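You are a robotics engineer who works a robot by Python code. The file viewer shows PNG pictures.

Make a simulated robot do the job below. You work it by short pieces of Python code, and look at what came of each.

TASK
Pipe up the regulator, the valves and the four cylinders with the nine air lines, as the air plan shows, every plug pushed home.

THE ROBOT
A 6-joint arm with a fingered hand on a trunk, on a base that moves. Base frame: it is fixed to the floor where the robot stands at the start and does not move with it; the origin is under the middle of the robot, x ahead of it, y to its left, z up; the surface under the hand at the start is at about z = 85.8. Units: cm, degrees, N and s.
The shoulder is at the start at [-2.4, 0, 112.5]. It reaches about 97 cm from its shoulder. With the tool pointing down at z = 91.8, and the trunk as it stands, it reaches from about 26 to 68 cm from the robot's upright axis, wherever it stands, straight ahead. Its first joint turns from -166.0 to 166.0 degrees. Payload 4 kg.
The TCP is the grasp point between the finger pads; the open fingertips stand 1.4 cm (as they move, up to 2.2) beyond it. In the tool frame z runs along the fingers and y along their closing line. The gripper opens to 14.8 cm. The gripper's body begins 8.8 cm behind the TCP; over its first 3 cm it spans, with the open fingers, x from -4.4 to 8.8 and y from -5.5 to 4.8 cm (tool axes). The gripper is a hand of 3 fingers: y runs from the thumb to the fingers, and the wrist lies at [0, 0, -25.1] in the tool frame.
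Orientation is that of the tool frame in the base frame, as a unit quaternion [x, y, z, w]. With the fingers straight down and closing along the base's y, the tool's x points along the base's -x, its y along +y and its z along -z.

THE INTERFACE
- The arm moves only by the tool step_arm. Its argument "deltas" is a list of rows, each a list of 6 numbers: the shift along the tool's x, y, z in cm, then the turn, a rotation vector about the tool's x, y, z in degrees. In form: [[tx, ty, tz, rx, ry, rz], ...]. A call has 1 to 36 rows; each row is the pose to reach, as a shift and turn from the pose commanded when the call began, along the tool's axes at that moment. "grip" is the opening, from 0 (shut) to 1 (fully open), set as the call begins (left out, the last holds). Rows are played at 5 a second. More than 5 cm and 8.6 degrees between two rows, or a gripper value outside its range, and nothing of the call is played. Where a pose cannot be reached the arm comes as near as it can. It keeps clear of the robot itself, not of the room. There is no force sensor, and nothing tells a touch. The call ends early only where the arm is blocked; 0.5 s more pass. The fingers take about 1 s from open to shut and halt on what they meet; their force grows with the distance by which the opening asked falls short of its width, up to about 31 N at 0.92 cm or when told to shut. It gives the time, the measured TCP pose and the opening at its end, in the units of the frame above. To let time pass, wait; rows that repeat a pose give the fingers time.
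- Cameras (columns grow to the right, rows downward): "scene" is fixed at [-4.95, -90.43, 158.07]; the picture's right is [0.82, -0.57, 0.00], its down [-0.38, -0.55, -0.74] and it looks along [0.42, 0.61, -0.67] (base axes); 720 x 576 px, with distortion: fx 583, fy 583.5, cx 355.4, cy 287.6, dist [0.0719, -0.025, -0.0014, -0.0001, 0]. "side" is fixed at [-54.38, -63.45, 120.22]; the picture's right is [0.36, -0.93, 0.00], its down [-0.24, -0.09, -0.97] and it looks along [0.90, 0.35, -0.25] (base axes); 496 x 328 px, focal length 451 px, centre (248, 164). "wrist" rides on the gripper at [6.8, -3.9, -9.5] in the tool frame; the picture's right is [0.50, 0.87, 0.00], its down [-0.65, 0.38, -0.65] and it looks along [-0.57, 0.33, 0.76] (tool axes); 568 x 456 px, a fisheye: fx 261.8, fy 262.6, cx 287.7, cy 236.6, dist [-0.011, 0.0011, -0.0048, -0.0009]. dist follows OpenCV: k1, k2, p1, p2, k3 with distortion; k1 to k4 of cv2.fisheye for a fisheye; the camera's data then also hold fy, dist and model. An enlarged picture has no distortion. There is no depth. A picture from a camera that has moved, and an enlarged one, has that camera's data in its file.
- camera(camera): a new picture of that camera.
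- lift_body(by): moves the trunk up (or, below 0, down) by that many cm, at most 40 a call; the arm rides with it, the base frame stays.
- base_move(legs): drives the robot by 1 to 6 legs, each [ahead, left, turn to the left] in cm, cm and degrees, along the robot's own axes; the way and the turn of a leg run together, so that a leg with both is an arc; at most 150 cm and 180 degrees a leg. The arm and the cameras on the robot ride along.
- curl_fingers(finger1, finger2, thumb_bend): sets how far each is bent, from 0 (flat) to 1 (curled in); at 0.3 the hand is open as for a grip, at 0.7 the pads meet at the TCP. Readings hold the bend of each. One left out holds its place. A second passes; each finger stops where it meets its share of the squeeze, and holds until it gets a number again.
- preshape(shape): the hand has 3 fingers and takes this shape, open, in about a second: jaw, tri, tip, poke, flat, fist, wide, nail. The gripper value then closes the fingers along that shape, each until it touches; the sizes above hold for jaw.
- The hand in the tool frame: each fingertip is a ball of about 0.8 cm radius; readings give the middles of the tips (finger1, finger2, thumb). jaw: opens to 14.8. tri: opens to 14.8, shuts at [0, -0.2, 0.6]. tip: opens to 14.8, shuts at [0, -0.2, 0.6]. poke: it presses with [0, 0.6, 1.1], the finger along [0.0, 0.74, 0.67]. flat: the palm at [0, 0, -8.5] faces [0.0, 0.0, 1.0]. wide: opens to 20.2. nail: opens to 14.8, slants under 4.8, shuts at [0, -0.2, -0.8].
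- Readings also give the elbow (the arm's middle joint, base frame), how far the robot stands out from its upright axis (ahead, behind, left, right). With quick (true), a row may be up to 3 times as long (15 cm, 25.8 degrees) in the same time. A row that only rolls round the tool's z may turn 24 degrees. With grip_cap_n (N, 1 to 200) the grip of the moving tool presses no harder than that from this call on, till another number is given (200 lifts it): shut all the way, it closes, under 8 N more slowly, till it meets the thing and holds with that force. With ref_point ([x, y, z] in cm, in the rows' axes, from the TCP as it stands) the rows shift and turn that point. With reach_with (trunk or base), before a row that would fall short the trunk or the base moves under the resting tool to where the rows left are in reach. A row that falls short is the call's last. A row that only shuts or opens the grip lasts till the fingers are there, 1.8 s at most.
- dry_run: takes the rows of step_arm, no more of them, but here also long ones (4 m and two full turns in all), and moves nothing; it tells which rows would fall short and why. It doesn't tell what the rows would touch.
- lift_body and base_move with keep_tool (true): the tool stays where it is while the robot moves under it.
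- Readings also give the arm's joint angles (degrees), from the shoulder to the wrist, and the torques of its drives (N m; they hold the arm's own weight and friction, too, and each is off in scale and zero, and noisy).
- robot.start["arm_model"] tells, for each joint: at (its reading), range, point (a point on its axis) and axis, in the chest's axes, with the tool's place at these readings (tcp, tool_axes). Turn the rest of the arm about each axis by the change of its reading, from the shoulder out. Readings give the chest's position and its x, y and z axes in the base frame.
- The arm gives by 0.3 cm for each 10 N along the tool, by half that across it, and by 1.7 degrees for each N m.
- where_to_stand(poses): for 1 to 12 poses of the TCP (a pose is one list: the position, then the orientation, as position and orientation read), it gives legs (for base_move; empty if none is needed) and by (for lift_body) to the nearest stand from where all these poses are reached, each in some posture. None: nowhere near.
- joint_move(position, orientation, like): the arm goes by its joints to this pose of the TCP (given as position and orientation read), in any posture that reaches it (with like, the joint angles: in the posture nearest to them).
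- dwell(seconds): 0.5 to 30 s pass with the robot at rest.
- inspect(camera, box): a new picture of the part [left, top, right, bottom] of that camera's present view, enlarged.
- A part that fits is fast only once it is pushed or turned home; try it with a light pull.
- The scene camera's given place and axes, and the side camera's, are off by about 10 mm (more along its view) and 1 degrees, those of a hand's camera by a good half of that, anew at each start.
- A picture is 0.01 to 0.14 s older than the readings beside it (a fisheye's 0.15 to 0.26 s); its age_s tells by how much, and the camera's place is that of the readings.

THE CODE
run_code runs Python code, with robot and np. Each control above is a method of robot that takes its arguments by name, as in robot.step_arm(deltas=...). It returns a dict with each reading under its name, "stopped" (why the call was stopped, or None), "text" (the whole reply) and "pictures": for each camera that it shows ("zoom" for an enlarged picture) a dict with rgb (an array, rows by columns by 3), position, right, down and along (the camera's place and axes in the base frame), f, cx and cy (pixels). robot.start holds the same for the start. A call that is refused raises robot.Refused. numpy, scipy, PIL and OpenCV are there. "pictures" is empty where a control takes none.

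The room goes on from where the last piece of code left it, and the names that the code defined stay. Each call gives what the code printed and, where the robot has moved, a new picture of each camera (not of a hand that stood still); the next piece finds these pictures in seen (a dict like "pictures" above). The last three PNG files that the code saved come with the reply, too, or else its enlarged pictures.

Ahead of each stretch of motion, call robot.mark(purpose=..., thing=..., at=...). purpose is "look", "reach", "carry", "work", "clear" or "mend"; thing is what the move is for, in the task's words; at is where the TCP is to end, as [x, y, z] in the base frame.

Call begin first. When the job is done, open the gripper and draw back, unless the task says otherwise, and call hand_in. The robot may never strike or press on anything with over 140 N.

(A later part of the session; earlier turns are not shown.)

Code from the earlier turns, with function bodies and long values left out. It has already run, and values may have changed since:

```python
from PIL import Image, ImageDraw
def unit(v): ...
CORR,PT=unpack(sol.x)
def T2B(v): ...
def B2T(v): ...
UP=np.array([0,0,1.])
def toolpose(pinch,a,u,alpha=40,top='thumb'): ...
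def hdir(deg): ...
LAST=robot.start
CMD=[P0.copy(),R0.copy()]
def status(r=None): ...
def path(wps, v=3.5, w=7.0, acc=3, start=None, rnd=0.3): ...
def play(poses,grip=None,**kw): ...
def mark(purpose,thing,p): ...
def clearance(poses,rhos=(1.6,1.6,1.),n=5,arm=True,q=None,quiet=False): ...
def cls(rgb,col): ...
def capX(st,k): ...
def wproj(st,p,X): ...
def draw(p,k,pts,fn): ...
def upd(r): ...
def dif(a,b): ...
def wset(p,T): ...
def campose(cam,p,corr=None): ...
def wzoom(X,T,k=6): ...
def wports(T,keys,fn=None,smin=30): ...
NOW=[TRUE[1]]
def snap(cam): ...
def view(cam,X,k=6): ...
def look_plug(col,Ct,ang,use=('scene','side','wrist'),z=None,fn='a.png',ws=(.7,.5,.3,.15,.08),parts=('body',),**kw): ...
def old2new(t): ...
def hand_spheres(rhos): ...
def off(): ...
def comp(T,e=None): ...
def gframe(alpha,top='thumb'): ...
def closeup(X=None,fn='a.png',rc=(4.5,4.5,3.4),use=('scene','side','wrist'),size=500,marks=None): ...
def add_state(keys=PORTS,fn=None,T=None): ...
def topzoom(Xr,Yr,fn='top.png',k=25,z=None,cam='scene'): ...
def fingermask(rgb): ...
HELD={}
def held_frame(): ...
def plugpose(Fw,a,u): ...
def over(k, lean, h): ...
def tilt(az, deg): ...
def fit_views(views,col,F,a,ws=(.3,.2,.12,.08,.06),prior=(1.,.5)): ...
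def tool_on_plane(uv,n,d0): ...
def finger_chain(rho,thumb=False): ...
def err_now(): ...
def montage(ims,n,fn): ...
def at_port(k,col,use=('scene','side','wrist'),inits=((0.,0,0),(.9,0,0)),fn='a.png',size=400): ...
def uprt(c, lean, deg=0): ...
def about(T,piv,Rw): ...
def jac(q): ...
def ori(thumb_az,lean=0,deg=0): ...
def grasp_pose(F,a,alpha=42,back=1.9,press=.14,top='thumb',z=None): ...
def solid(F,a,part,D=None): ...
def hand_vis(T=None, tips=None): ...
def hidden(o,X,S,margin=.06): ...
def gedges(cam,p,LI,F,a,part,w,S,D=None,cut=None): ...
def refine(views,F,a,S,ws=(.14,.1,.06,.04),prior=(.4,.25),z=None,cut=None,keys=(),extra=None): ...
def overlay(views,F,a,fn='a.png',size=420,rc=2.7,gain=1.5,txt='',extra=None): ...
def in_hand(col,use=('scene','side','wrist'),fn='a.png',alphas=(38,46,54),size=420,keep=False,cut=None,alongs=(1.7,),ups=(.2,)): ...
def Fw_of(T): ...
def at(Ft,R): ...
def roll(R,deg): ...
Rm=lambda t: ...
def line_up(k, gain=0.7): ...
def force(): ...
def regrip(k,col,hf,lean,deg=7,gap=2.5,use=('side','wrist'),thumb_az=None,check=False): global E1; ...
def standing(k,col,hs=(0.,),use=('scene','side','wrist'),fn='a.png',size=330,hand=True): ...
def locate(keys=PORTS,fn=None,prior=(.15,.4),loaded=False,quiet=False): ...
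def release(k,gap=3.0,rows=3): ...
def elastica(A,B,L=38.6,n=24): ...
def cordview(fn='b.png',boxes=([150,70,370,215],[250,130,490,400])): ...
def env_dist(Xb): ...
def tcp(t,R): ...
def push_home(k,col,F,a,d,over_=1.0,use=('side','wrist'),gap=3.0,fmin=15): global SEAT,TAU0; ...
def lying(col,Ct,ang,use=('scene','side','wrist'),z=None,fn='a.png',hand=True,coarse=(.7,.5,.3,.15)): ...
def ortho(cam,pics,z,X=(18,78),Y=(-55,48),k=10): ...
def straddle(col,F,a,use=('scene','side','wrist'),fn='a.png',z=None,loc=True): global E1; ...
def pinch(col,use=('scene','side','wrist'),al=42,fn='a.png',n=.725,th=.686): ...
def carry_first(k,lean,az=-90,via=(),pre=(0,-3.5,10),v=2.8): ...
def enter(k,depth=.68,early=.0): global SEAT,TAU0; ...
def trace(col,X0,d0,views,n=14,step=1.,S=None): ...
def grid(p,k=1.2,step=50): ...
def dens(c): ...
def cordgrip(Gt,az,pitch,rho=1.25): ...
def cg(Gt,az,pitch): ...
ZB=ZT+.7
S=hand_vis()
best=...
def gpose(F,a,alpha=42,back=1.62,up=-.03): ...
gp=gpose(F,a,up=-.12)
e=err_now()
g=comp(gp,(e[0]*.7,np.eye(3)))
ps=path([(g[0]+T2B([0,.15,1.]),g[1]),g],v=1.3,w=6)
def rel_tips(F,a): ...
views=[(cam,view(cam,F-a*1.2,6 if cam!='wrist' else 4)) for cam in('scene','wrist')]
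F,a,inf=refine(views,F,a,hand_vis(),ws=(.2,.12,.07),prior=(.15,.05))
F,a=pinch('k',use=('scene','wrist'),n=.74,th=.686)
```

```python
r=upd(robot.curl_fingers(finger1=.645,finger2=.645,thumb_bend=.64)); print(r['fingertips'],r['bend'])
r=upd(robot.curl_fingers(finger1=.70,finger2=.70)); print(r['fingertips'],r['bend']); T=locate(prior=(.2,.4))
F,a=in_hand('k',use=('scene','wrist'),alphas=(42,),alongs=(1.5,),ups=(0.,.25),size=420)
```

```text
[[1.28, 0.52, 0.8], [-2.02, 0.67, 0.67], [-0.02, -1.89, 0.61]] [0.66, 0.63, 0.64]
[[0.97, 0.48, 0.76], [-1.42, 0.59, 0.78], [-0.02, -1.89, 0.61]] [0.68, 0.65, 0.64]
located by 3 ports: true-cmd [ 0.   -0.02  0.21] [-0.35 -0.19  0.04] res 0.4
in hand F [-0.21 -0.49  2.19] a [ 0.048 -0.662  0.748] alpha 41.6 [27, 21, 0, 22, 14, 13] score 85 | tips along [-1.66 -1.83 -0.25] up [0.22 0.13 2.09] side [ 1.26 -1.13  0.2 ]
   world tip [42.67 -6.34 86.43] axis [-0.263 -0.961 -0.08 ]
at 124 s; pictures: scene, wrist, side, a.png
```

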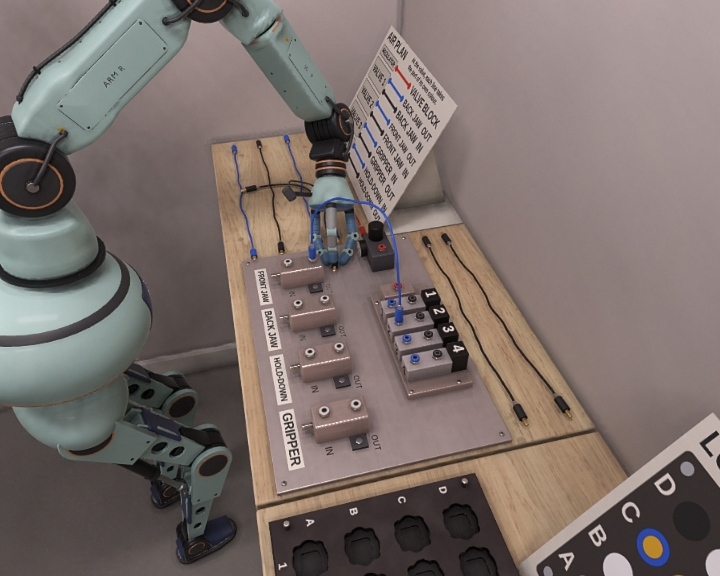

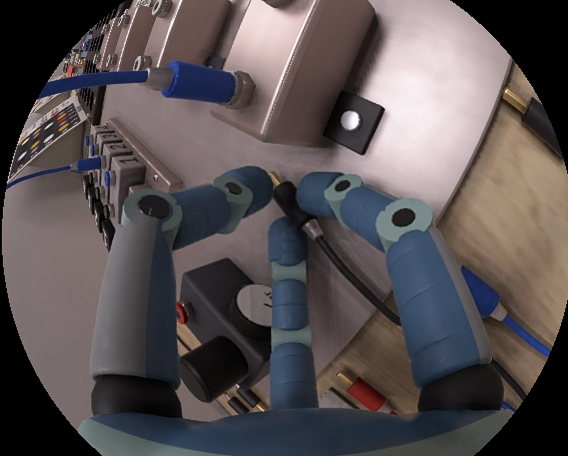

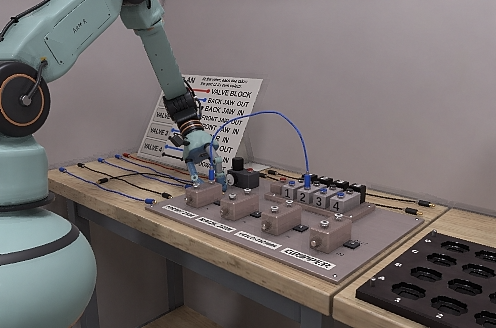

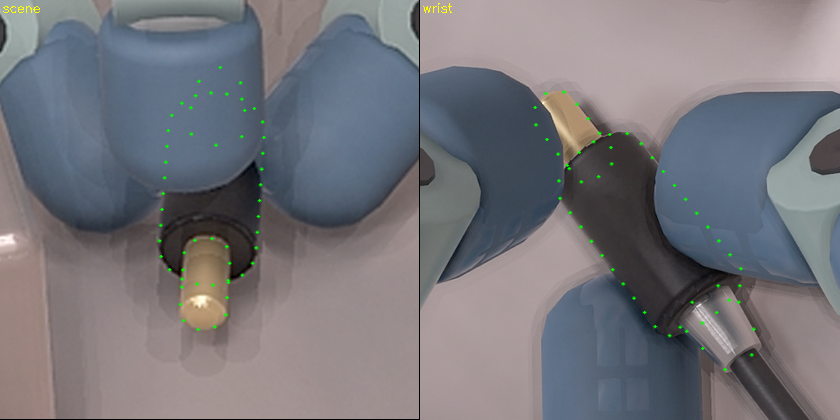

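```python
g=(CMD[0]+T2B([0.05,.25,1.0]),CMD[1].copy())
r=play([((CMD[0]+g[0])/2,g[1]),g]); print(r['fingertips'],r['bend'])
r=upd(robot.curl_fingers(finger1=.74,finger2=.74,thumb_bend=.66)); print(r['fingertips'],r['bend']); T=locate(prior=(.2,.4))
F,a=in_hand('k',use=('scene','wrist'),alphas=(42,),alongs=(1.6,),ups=(0.,.25),size=420,keep=True)
```

```text
[[0.88, -0.39, 0.28], [-1.13, 0.97, 0.79], [-0.02, -1.89, 0.61]] [0.72, 0.66, 0.64]
[[0.03, -0.37, 0.0], [-0.64, 0.69, 0.52], [-0.02, -1.59, 0.6]] [0.76, 0.7, 0.66]
located by 7 ports: true-cmd [-0.09  0.03 -0.06] [-0.2  -0.09 -0.07] res 3.5
in hand F [-0.15 -0.74  1.87] a [ 0.051 -0.252  0.966] alpha 14.9 [4, 6, 0, 7, 0, 0] score 8 | tips along [-1.89 -1.69 -1.  ] up [ 0.12 -1.05  1.15] side [ 0.27 -0.38  0.15]
   world tip [42.61 -5.81 87.03] axis [-0.235 -0.819 -0.523]
at 127 s; pictures: scene, wrist, side, a.png
```

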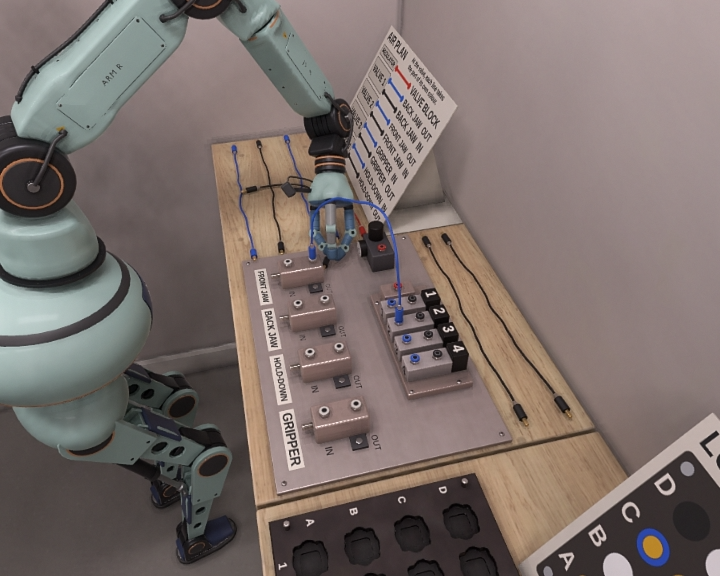

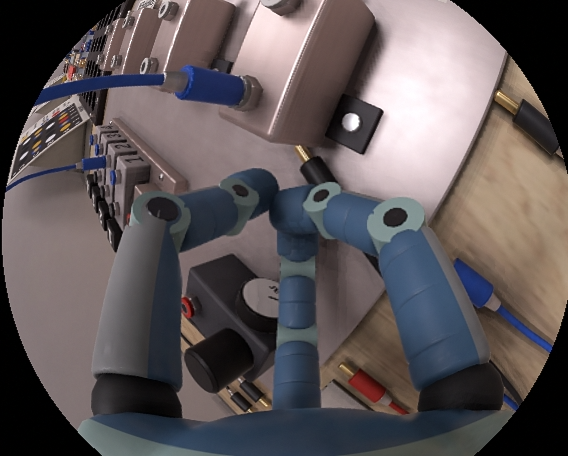

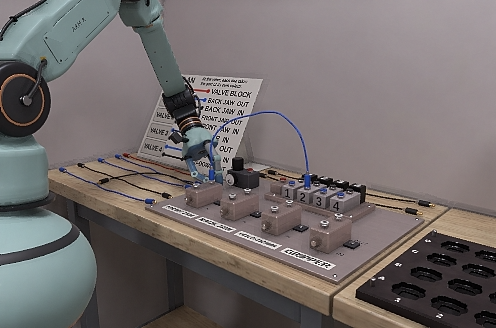

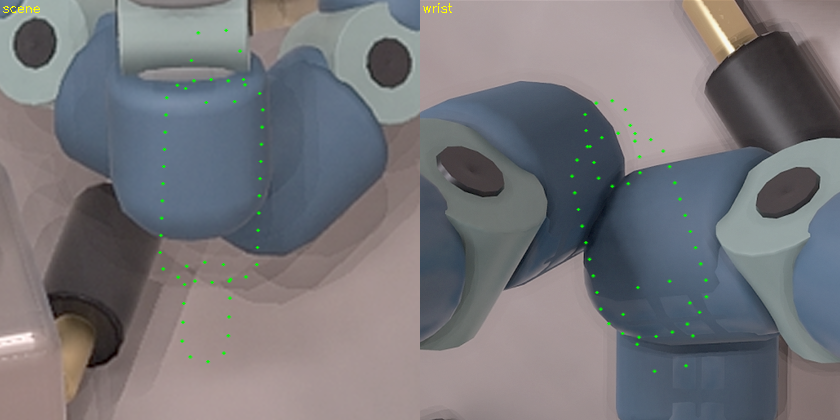

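```python
g=(CMD[0]+T2B([0.,.6,1.2]),CMD[1].copy())
r=play([((CMD[0]+g[0])/2,g[1]),g,g],grip=2.5/14.8,grip_cap_n=10); status(); T=locate(prior=(.2,.4))
F,a=lying('k',(41.9,-3.4),-115,use=('scene','wrist'),z=ZB+.72,fn=None)
views=[(cam,view(cam,F-a*1.2,6 if cam!='wrist' else 4)) for cam in('scene','wrist')]
F,a,inf=refine(views,F,a,hand_vis(),ws=(.3,.2,.12,.07,.05)); print(B2T(F).round(2),B2T(a).round(3),inf['n'],inf['score']); overlay(views,F,a,'a.png',size=520,rc=4.5)
```

```text
t 127.9 stopped None TCP(table) [43.18 -2.44 89.8 ] err [-0.05  0.01  0.05] [-0.03 -0.03  0.19] gap 2.34 bend [0.63, 0.63, 0.64]
   tips [[1.77, 1.04, 0.61], [-1.74, 0.98, 0.55], [0.05, -1.98, 0.64]] q [3.8, 39.5, 0.0, 101.0, -41.3, 64.1, -30.8] tau [-0.24, -20.66, -0.25, -2.33, -0.36, 0.61, -0.02]
located by 11 ports: true-cmd [-0.08  0.04  0.14] [-0.13 -0.15  0.02] res 0.4
front [41.17 -4.41 86.54] dir -115.5 [55, 7, 4, 26, 26, 0] score 71
[41.17 -4.4  86.57] [-0.431 -0.902 -0.012] [54, 7, 4, 26, 26, 0] 85.878106601566
at 128 s; pictures: scene, wrist, side, a.png
```

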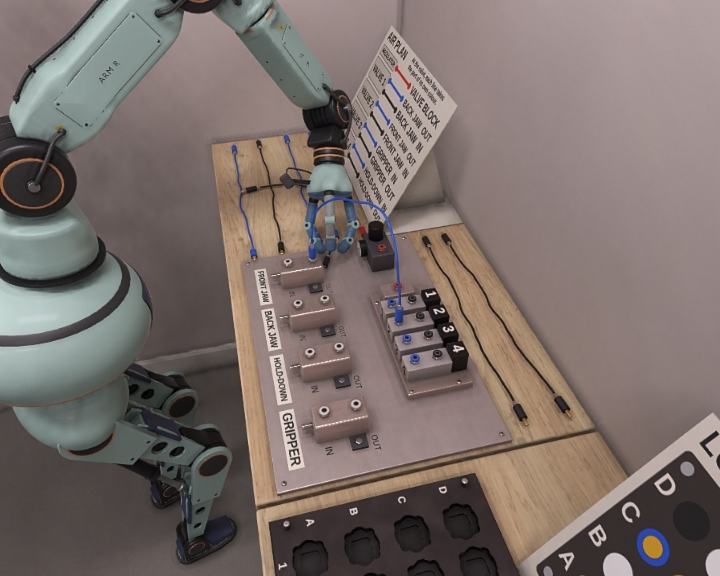

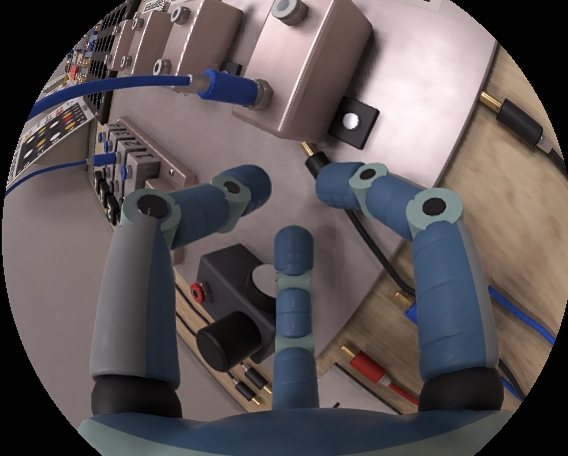

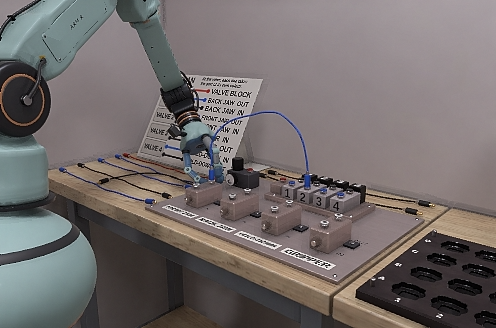

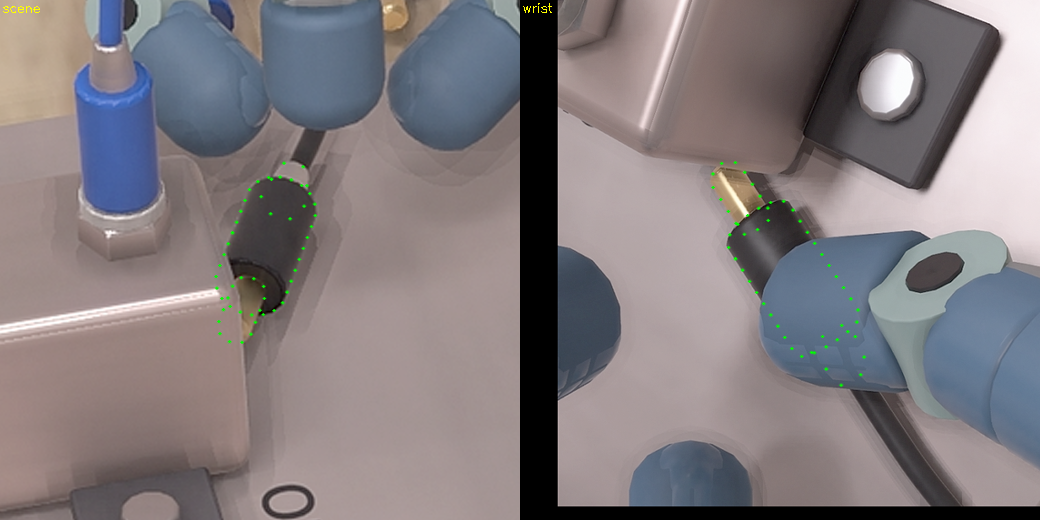

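```python
pw=view('wrist',T2B([41,-3,86.5]),2.2)
Image.fromarray(ortho('wrist',[pw],ZB+.1,X=(34,52),Y=(-10,9),k=45)).save('a.png')
Image.fromarray(ortho('wrist',[pw],90.1,X=(34,52),Y=(-10,9),k=45)).save('b.png')
im=np.hstack([np.array(Image.open('a.png')),np.array(Image.open('b.png'))]); Image.fromarray(im).save('a.png'); import os; os.remove('b.png')
```

```text
at 128 s; pictures: a.png
```

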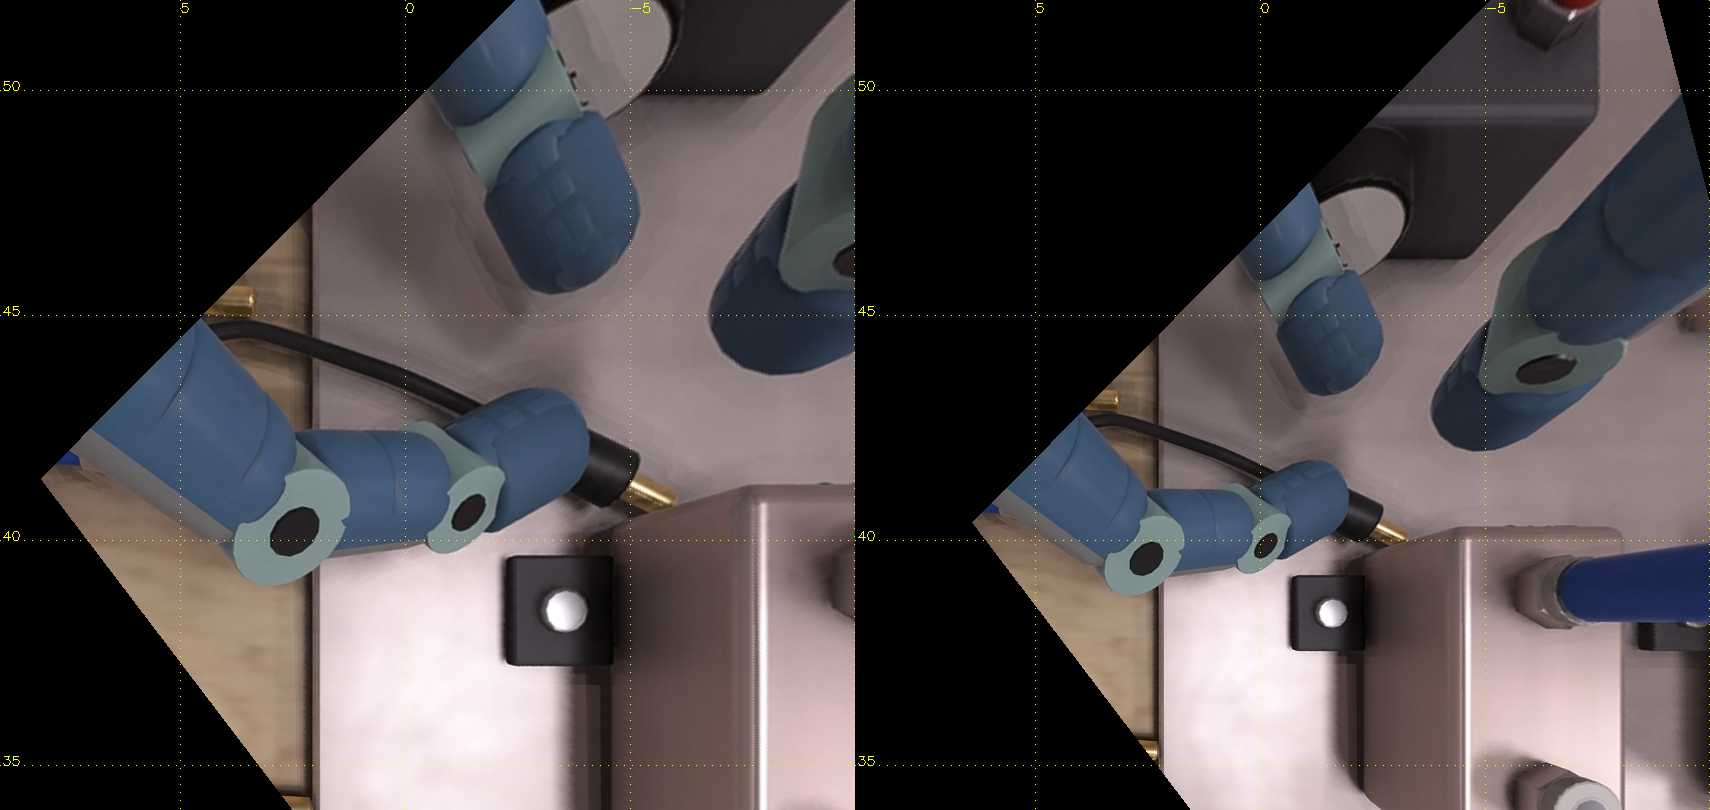

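```python
c=F-a*1.8; c[2]=86.55; gp=toolpose(c,hdir(-110),UP,43); print('tip z',(gp[0]+gp[1]@[0,1.0,.6])[2])
e=err_now(); g=comp(gp,(e[0]*.7,np.eye(3)))
ps=path([(g[0]+T2B([.3,.6,1.2]),g[1]),g],v=1.2,w=6)
mark('mend','black air line, take its plug again',g[0])
r=play(ps+[g],grip=2.35/14.8); status(); T=locate(prior=(.2,.4))
views=[(cam,view(cam,F-a*1.2,6 if cam!='wrist' else 4)) for cam in('scene','wrist')]
F,a,inf=refine(views,F,a,hand_vis(),ws=(.2,.12,.07),prior=(.15,.05)); print(B2T(F).round(2),B2T(a).round(3),inf['n'],inf['score']); rel_tips(F,a); overlay(views,F,a,'a.png',size=450,rc=3.6)
```

```text
tip z 86.41835633370854
t 129.8 stopped None TCP(table) [42.18 -2.73 87.73] err [0.22 0.18 0.27] [ 0.31 -0.25  0.01] gap 2.29 bend [0.64, 0.64, 0.64]
   tips [[1.7, 0.74, 0.51], [-1.69, 0.73, 0.64], [0.05, -1.98, 0.64]] q [4.3, 44.5, 0.0, 97.2, -38.4, 68.2, -26.5] tau [-0.04, -19.67, -0.2, -1.6, -0.04, 0.17, -0.07]
located by 6 ports: true-cmd [0.04 0.16 0.27] [ 0.22 -0.19 -0.03] res 0.3
[41.17 -4.39 86.57] [-0.429 -0.903 -0.005] [34, 7, 0, 50, 23, 13] 95.05043086857114
tips along [-1.81 -2.03 -0.03] side [ 1.66 -1.73 -0.17] up [0.27 0.19 2.17] z [86.84 86.77 88.74]
at 130 s; pictures: scene, wrist, side, a.png
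```

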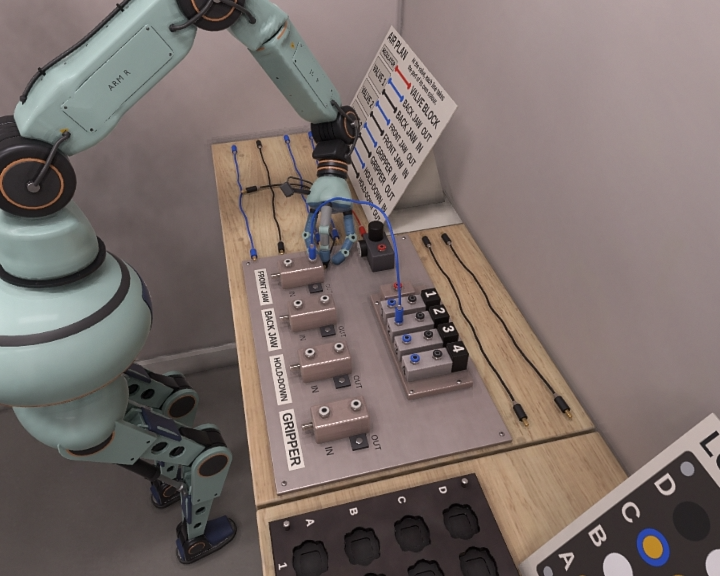

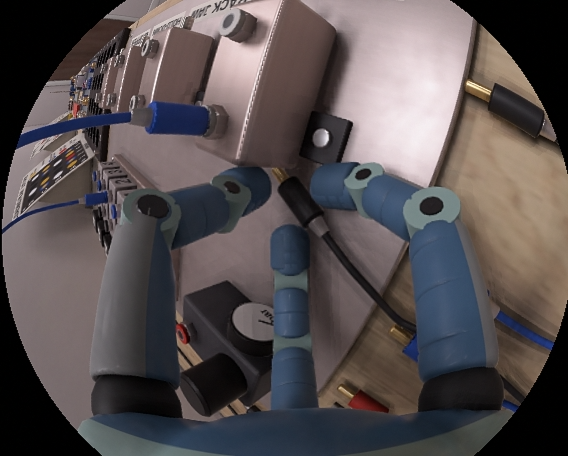

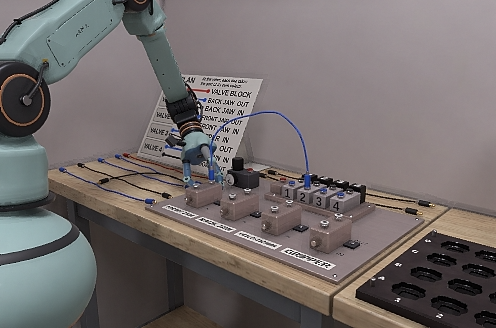

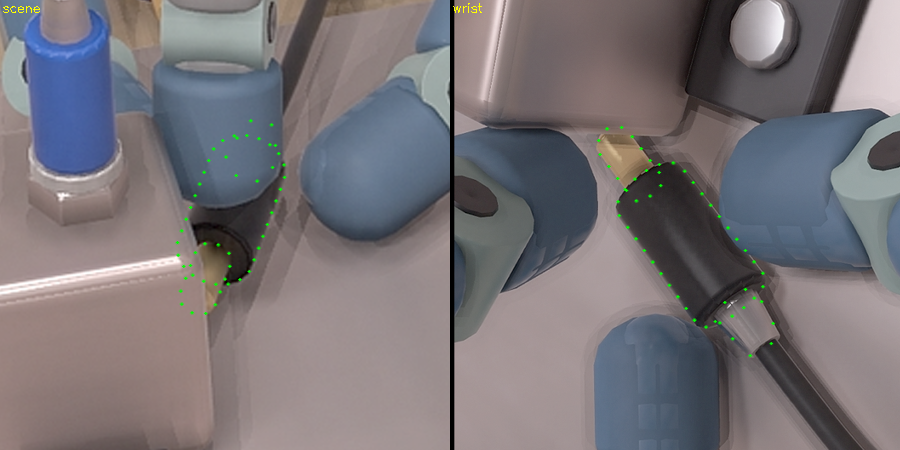

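```python
F,a=pinch('k',use=('scene','wrist'),al=43,n=.73,th=.69); status()
```

```text
tips [[1.44, 0.67, 0.72], [-1.39, 0.76, 0.7], [0.04, -0.98, 0.59]] [0.66, 0.66, 0.69]
located by 5 ports: true-cmd [0.03 0.12 0.26] [ 0.16 -0.16 -0.  ] res 0.3
in hand F [ 0.18 -0.44  2.14] a [ 0.081 -0.676  0.732] alpha 42.9 [27, 8, 0, 28, 12, 13] score 58 | tips along [-1.69 -2.   -0.79] up [0.14 0.1  1.45] side [ 1.4  -1.41 -0.07]
   world tip [40.68 -5.57 86.57] axis [-0.417 -0.909 -0.009]
t 130.7 stopped None TCP(table) [42.17 -2.77 87.72] err [0.22 0.15 0.26] [ 0.16 -0.1   0.05] gap 0.68 bend [0.66, 0.66, 0.69]
   tips [[1.44, 0.67, 0.72], [-1.39, 0.76, 0.7], [0.04, -0.98, 0.59]] q [4.3, 44.5, 0.0, 97.2, -38.4, 68.2, -26.5] tau [-0.27, -19.88, -0.54, -1.98, -0.13, 0.29, 0.01]
at 131 s; pictures: scene, wrist, side, a.png
```

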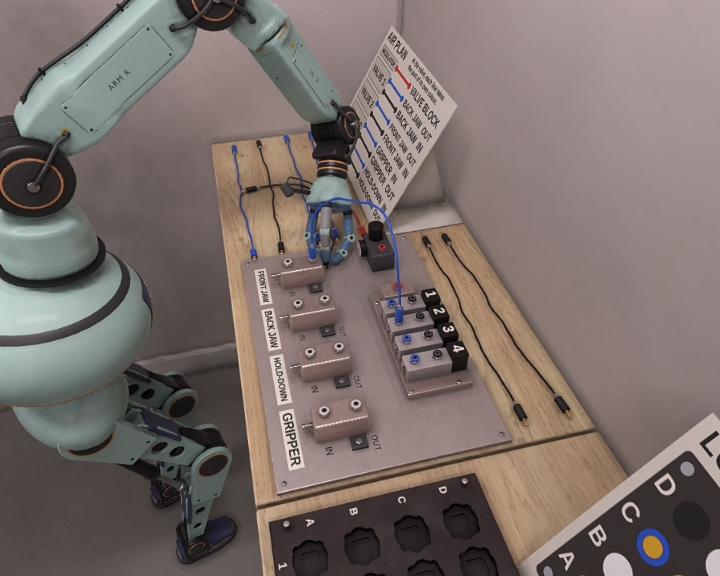

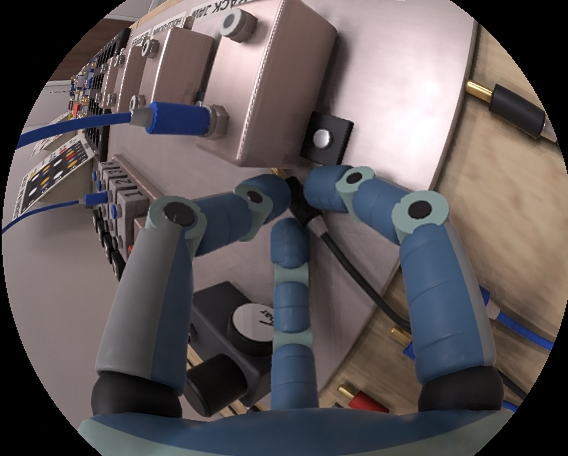

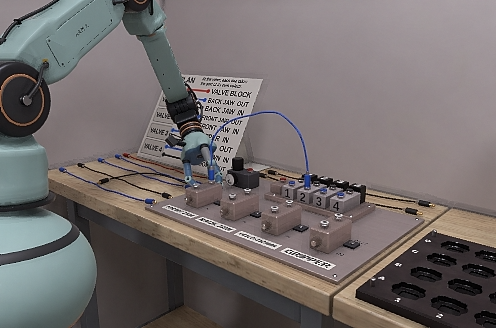

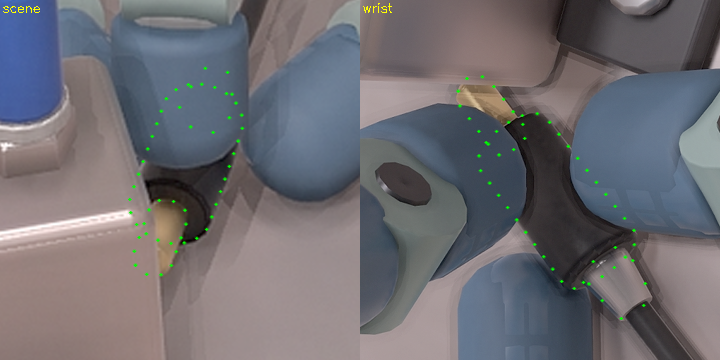

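```python
p0,R0=CMD[0].copy(),CMD[1].copy()
ps=[(p0+T2B(d),R0) for d in([0,0,.2],[0,.02,.42],[.08,.15,.8],[.3,.7,1.6],[.45,1.3,2.4],[.5,1.5,2.7],[.5,1.5,2.7])]
mark('carry','black air line to FRONT JAW IN',PT['FJI']+[0,0,4])
r=play(ps); status(); T=locate(prior=(.2,.4),keys=['FJI','BJI','BJO','VB','V1b','V1k','REG'])
F,a=in_hand('k',use=('scene','side','wrist'),alphas=(43,),alongs=(1.75,),size=420,keep=True)
```

```text
t 132.5 stopped None TCP(table) [42.28 -1.38 90.07] err [-0.18  0.03 -0.09] [ 0.31 -0.1   0.07] gap 0.79 bend [0.65, 0.65, 0.69]
   tips [[1.37, 0.84, 0.79], [-1.45, 0.83, 0.81], [0.04, -0.98, 0.59]] q [2.9, 42.1, 0.0, 96.3, -36.9, 71.3, -27.9] tau [-0.44, -20.44, -0.23, -2.95, -0.28, 0.72, -0.08]
located by 5 ports: true-cmd [-0.21 -0.15 -0.04] [ 0.21 -0.2   0.01] res 0.1
in hand F [-0.14 -0.8   2.26] a [ 0.065 -0.721  0.69 ] alpha 46.3 [18, 6, 0, 24, 5, 0, 22, 0, 0] score 46 | tips along [-2.1  -2.26 -1.01] up [-0.08 -0.07  1.33] side [ 1.65 -1.16  0.26]
   world tip [41.15 -4.77 89.22] axis [-0.402 -0.914  0.051]
at 133 s; pictures: scene, wrist, side, a.png
```

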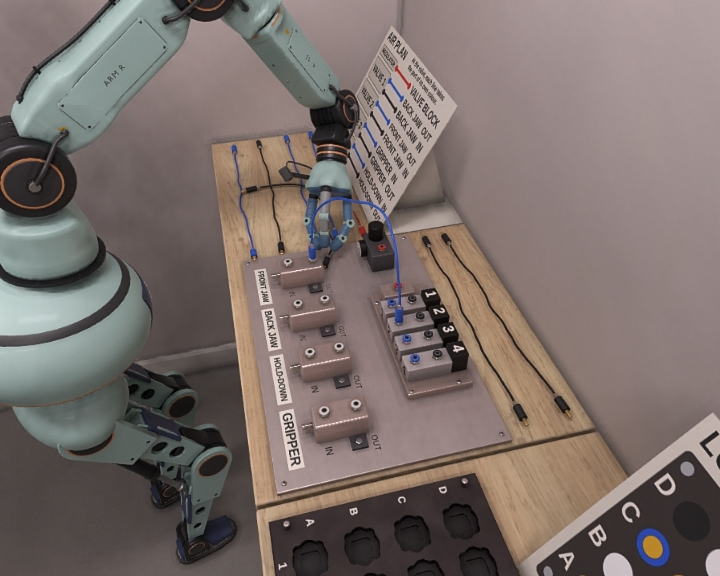

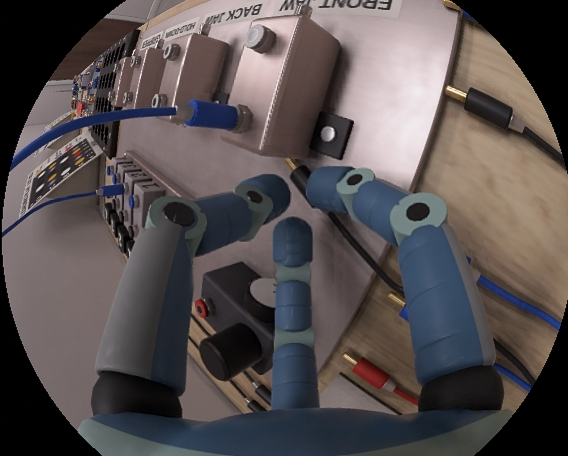

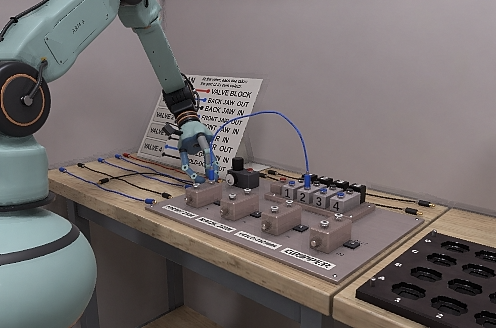

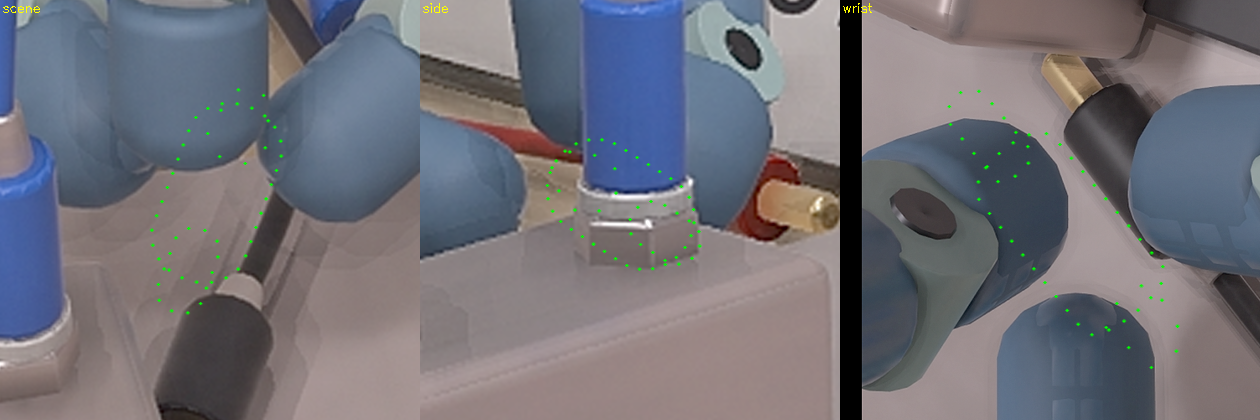

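```python
r=upd(robot.curl_fingers(finger1=.635,finger2=.635)); print(r['fingertips'],r['bend'])
views=[(cam,view(cam,T2B([41.7,-3.3,86.57]),6 if cam!='wrist' else 4)) for cam in('scene','wrist')]
F,a,inf=refine(views,T2B([41.17,-4.39,86.57]),hdir(-115.4),hand_vis(),ws=(.25,.15,.1,.06),z=86.57,prior=(.2,.08)); print(B2T(F).round(2),B2T(a).round(3),inf['n'],inf['score'])
c=F-a*1.7; c[2]=86.57+.1; g=toolpose(c,hdir(-112),UP,43); g=comp(g,(T2B([0,.05,.1]),np.eye(3)))
ps=path([(g[0]+T2B([.15,.35,1.1]),g[1]),g],v=1.2,w=6)
mark('mend','black air line, take its plug again',g[0])
r=play(ps+[g],grip_cap_n=14); status(); T=locate(prior=(.2,.4))
views=[(cam,view(cam,F-a*1.2,6 if cam!='wrist' else 4)) for cam in('scene','wrist')]
F,a,inf=refine(views,F,a,hand_vis(),ws=(.2,.12,.07),prior=(.15,.05),z=86.57); print(B2T(F).round(2),B2T(a).round(3),inf['n'],inf['score']); rel_tips(F,a); overlay(views,F,a,'a.png',size=450,rc=3.6)
```

```text
[[1.82, 1.13, 0.64], [-1.78, 1.14, 0.55], [0.04, -0.98, 0.59]] [0.63, 0.63, 0.69]
[41.13 -4.52 86.57] [-0.429 -0.903  0.001] [54, 7, 4, 46, 28, 2] 80.83381613293592
t 135.6 stopped None TCP(table) [41.6  -2.93 87.89] err [-0.21  0.21  0.31] [ 0.24 -0.12  0.18] gap 1.06 bend [0.64, 0.63, 0.69]
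   tips [[1.71, 0.86, 0.59], [-1.8, 1.0, 0.54], [0.04, -0.98, 0.59]] q [4.8, 44.5, 0.0, 96.8, -37.3, 68.9, -26.2] tau [0.22, -17.2, -0.43, -0.3, 0.42, -0.17, -0.05]
located by 5 ports: true-cmd [-0.12  0.16  0.21] [ 0.18 -0.1   0.13] res 0.1
[41.17 -4.48 86.59] [-0.422 -0.907  0.002] [34, 8, 2, 50, 3, 13] 70.09849811659655
tips along [-1.65 -1.97 -0.48] side [ 1.86 -1.63  0.13] up [0.17 0.11 1.51] z [86.76 86.69 88.1 ]
at 136 s; pictures: scene, wrist, side, a.png
```

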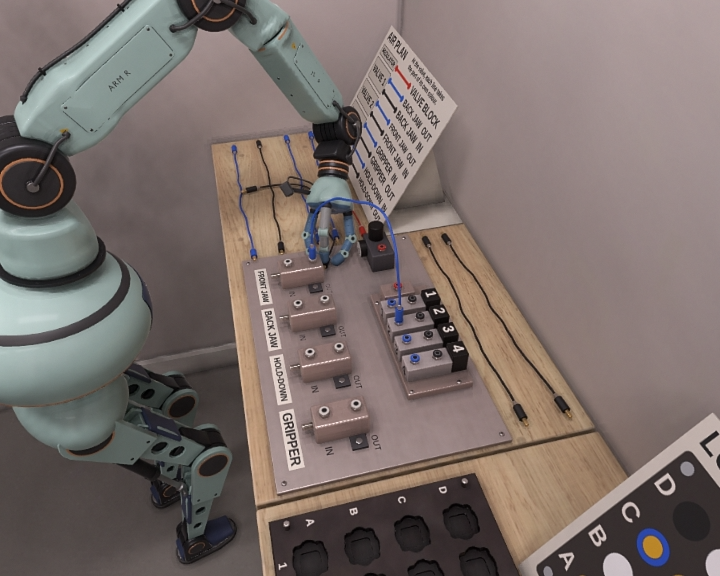

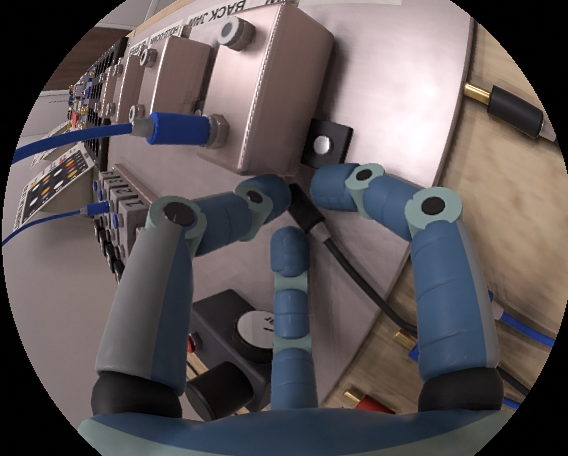

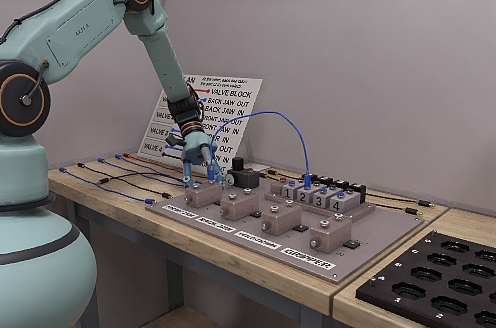

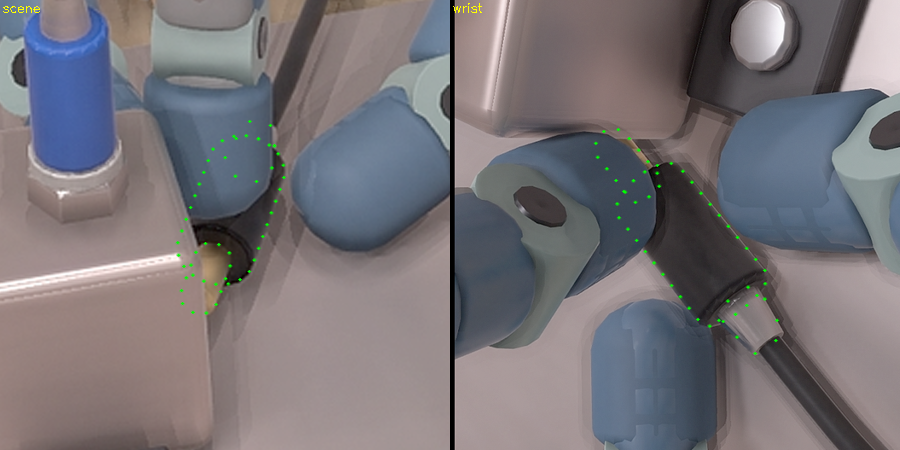

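```python
r=upd(robot.curl_fingers(finger1=.72,finger2=.72)); status(); T=locate(prior=(.2,.4))
HELD.update(F=(F-T[0])@T[1],a=a@T[1])
F,a=in_hand('k',use=('scene','wrist'),alphas=(43,),alongs=(1.75,),size=420,keep=True)
```

```text
t 136.6 stopped None TCP(table) [41.79 -3.01 87.72] err [-0.02  0.13  0.14] [ 0.14 -0.07  0.3 ] gap 0.64 bend [0.66, 0.65, 0.69]
   tips [[1.31, 0.6, 0.82], [-1.43, 0.8, 0.65], [0.04, -0.98, 0.59]] q [4.8, 44.5, 0.0, 97.0, -37.4, 68.9, -26.1] tau [0.0, -18.47, 0.02, -1.64, 0.11, -0.29, -0.07]
located by 5 ports: true-cmd [-0.17  0.1   0.22] [ 0.09 -0.13  0.22] res 0.3
in hand F [-0.06 -0.19  2.02] a [ 0.001 -0.67   0.742] alpha 42.1 [20, 8, 0, 29, 2, 13] score 50 | tips along [-1.41 -1.68 -0.53] up [0.22 0.18 1.54] side [ 1.38 -1.36  0.1 ]
   world tip [40.67 -5.66 86.53] axis [-0.372 -0.928 -0.018]
at 137 s; pictures: scene, wrist, side, a.png
```

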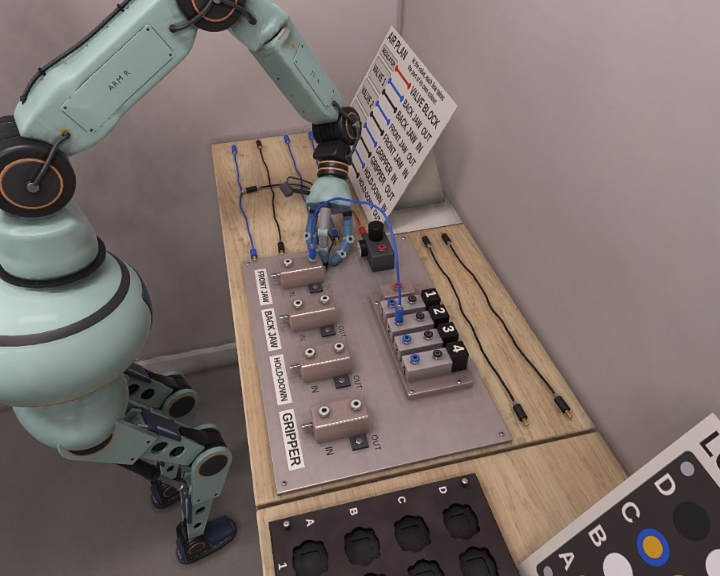

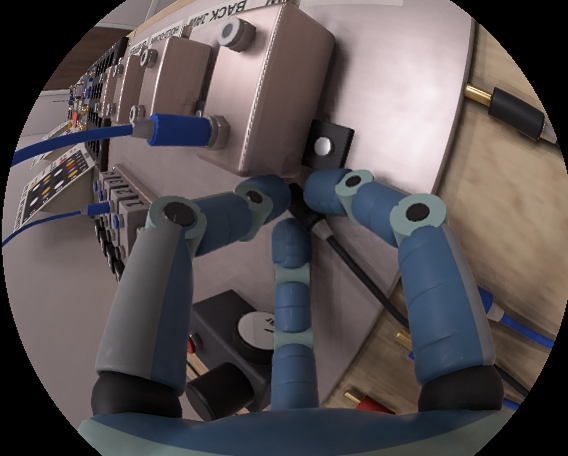

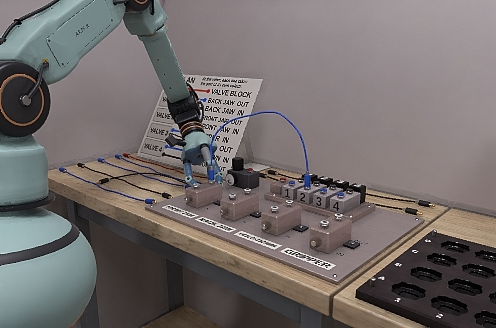

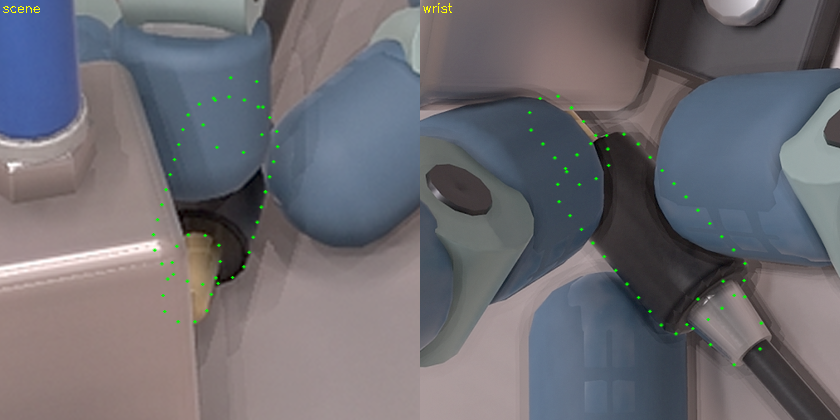

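```python
p0,R0=CMD[0].copy(),CMD[1].copy()
ps=[(p0+T2B(d),R0) for d in([0,0,.15],[0,.02,.32],[.05,.08,.55],[.15,.3,.95],[.15,.3,.95])]
mark('carry','black air line to FRONT JAW IN',PT['FJI']+[0,0,4])
r=play(ps); status(); T=locate(prior=(.2,.4),keys=['FJI','BJI','BJO','VB','V1b','V1k','REG'])
F,a=in_hand('k',use=('scene','wrist'),alphas=(43,),alongs=(1.6,),size=420,keep=True)
```

```text
t 137.9 stopped None TCP(table) [41.9  -2.64 88.49] err [-0.07  0.21 -0.04] [ 0.24 -0.12  0.18] gap 0.77 bend [0.65, 0.64, 0.69]
   tips [[1.27, 0.84, 0.97], [-1.36, 1.07, 0.97], [0.04, -0.98, 0.59]] q [4.5, 43.8, 0.0, 96.6, -37.0, 69.7, -26.6] tau [-0.48, -20.98, -0.55, -2.35, -0.33, 0.76, -0.06]
located by 4 ports: true-cmd [-0.1   0.09 -0.01] [ 0.17 -0.12  0.12] res 0.3
in hand F [-0.09 -0.1   2.4 ] a [-0.024 -0.748  0.664] alpha 48.4 [29, 6, 0, 6, 13, 14] score 25 | tips along [-1.69 -1.8  -0.55] up [0.45 0.29 1.94] side [ 1.32 -1.31  0.11]
   world tip [40.86 -5.59 87.06] axis [-0.348 -0.933  0.091]
at 138 s; pictures: scene, wrist, side, a.png
```

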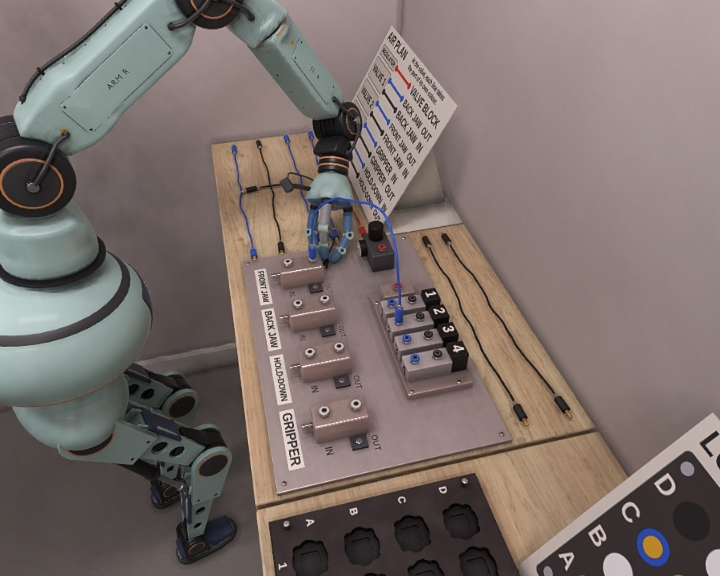

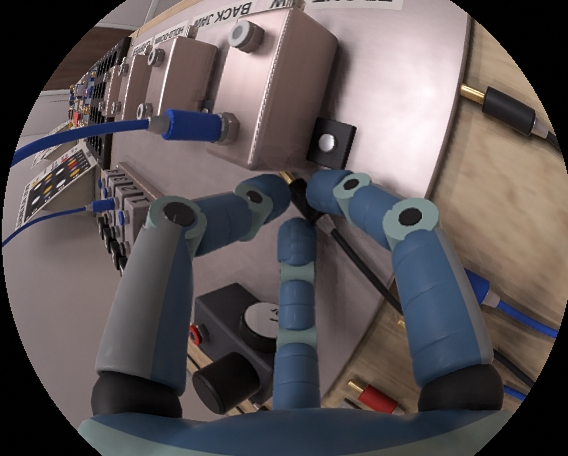

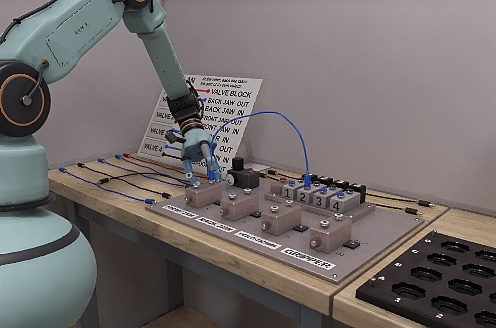

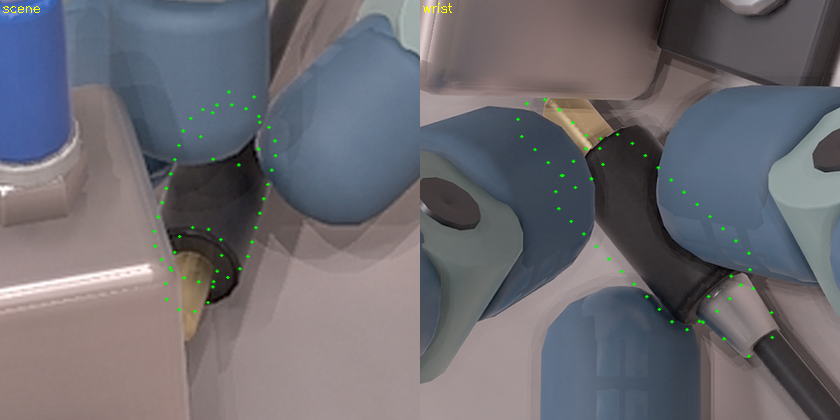

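```python
views=[(cam,view(cam,T2B([41.6,-3.4,86.8]),6 if cam!='wrist' else 5)) for cam in('scene','wrist')]; S=hand_vis(); best=None
for z,pit in((86.57,0),(86.6,8),(86.8,4),(86.65,14)):
    F1,a1,inf=refine(views,T2B([41.2,-4.45,z]),tilt(-112,pit)[0],S,ws=(.25,.15,.1,.06,.05))
    print(B2T(F1).round(2),B2T(a1).round(3),inf['n'],'%.0f'%inf['score'])
    if best is None or inf['score']>best[0]: best=(inf['score'],F1,a1)
_,F,a=best; overlay(views,F,a,'a.png',size=500,rc=3); rel_tips(F,a); print(((F-T[0])@T[1]).round(2))
```

```text
[41.15 -4.46 86.58] [-0.386 -0.921 -0.051] [29, 8, 0, 21, 14, 12] 58
[41.16 -4.45 86.57] [-0.373 -0.925 -0.076] [29, 10, 0, 26, 14, 12] 60
[41.16 -4.45 86.58] [-0.375 -0.924 -0.073] [29, 10, 0, 26, 14, 12] 60
[41.18 -4.45 86.54] [-0.354 -0.92  -0.168] [28, 10, 0, 26, 13, 5] 24
tips along [-1.75 -1.9  -0.9 ] side [ 1.26 -1.37  0.02] up [0.54 0.36 2.19] z [87.24 87.08 88.83]
[0.02 0.16 2.67]
at 138 s; pictures: a.png
```

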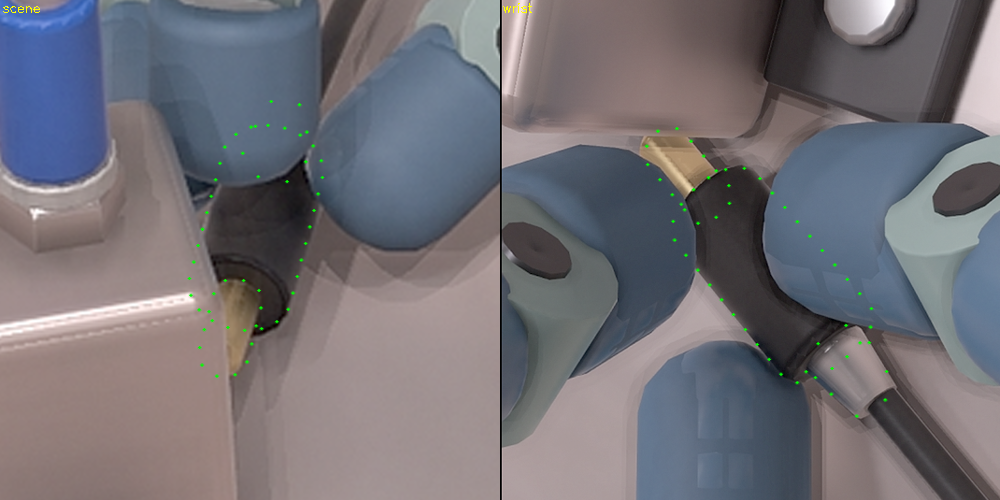

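```python
r=upd(robot.curl_fingers(finger1=.64,finger2=.64)); print(r['fingertips'],r['bend'])
g=(p0+T2B([.08,0,.17]),R0)
mark('mend','black air line, take its plug again',g[0])
r=play([((CMD[0]+g[0])/2,R0),g],grip_cap_n=200); status()
r=upd(robot.curl_fingers(finger1=.685,finger2=.685)); status(); T=locate(prior=(.2,.4),keys=['FJI','BJI','BJO','VB','V1b','V1k','REG'])
def refit(F,a,use=('scene','wrist'),fn='a.png',size=450,ws=(.25,.15,.1,.06,.05),prior=(.4,.2)):
    views=[(cam,view(cam,F-a*1.2,6 if cam!='wrist' else 5)) for cam in use]; S=hand_vis()
    F,a,inf=refine(views,F,a,S,ws=ws,prior=prior); print('plug',B2T(F).round(2),B2T(a).round(3),inf['n'],'%.0f'%inf['score']); rel_tips(F,a)
    if fn: overlay(views,F,a,fn,size=size,rc=3)
    T=NOW[0]; HELD.update(F=(F-T[0])@T[1],a=a@T[1],Fw=F,aw=a); return F,a
F,a=refit(F,a)
```

```text
[[1.69, 0.99, 0.53], [-1.7, 0.95, 0.62], [0.04, -0.98, 0.59]] [0.63, 0.64, 0.69]
t 140.0 stopped None TCP(table) [41.95 -3.17 87.71] err [ 0.06 -0.03 -0.04] [ 0.24 -0.12  0.18] gap 1.08 bend [0.64, 0.64, 0.69]
   tips [[1.69, 0.99, 0.53], [-1.7, 0.95, 0.62], [0.04, -0.98, 0.59]] q [5.0, 44.6, 0.0, 96.6, -37.4, 69.0, -26.4] tau [0.06, -20.9, -0.51, -2.15, -0.32, 0.51, -0.06]
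t 141.1 stopped None TCP(table) [41.96 -3.18 87.69] err [ 0.06 -0.04 -0.06] [ 0.24 -0.12  0.18] gap 0.61 bend [0.65, 0.7, 0.69]
   tips [[1.43, 0.54, 0.89], [-0.8, 0.5, 0.57], [0.04, -0.98, 0.59]] q [5.0, 44.6, 0.0, 96.7, -37.4, 69.0, -26.4] tau [-0.48, -21.23, -0.18, -2.54, -0.29, 0.67, -0.04]
located by 3 ports: true-cmd [-0.03 -0.05  0.07] [-0.03 -0.03  0.12] res 0.2
plug [41.34 -4.76 86.64] [-0.282 -0.958 -0.05 ] [21, 21, 0, 12, 0, 5] 28
tips along [-1.52 -1.52 -0.64] side [ 1.39 -0.85  0.08] up [0.1  0.35 1.46] z [86.82 87.07 88.13]
at 141 s; pictures: scene, wrist, side, a.png
```

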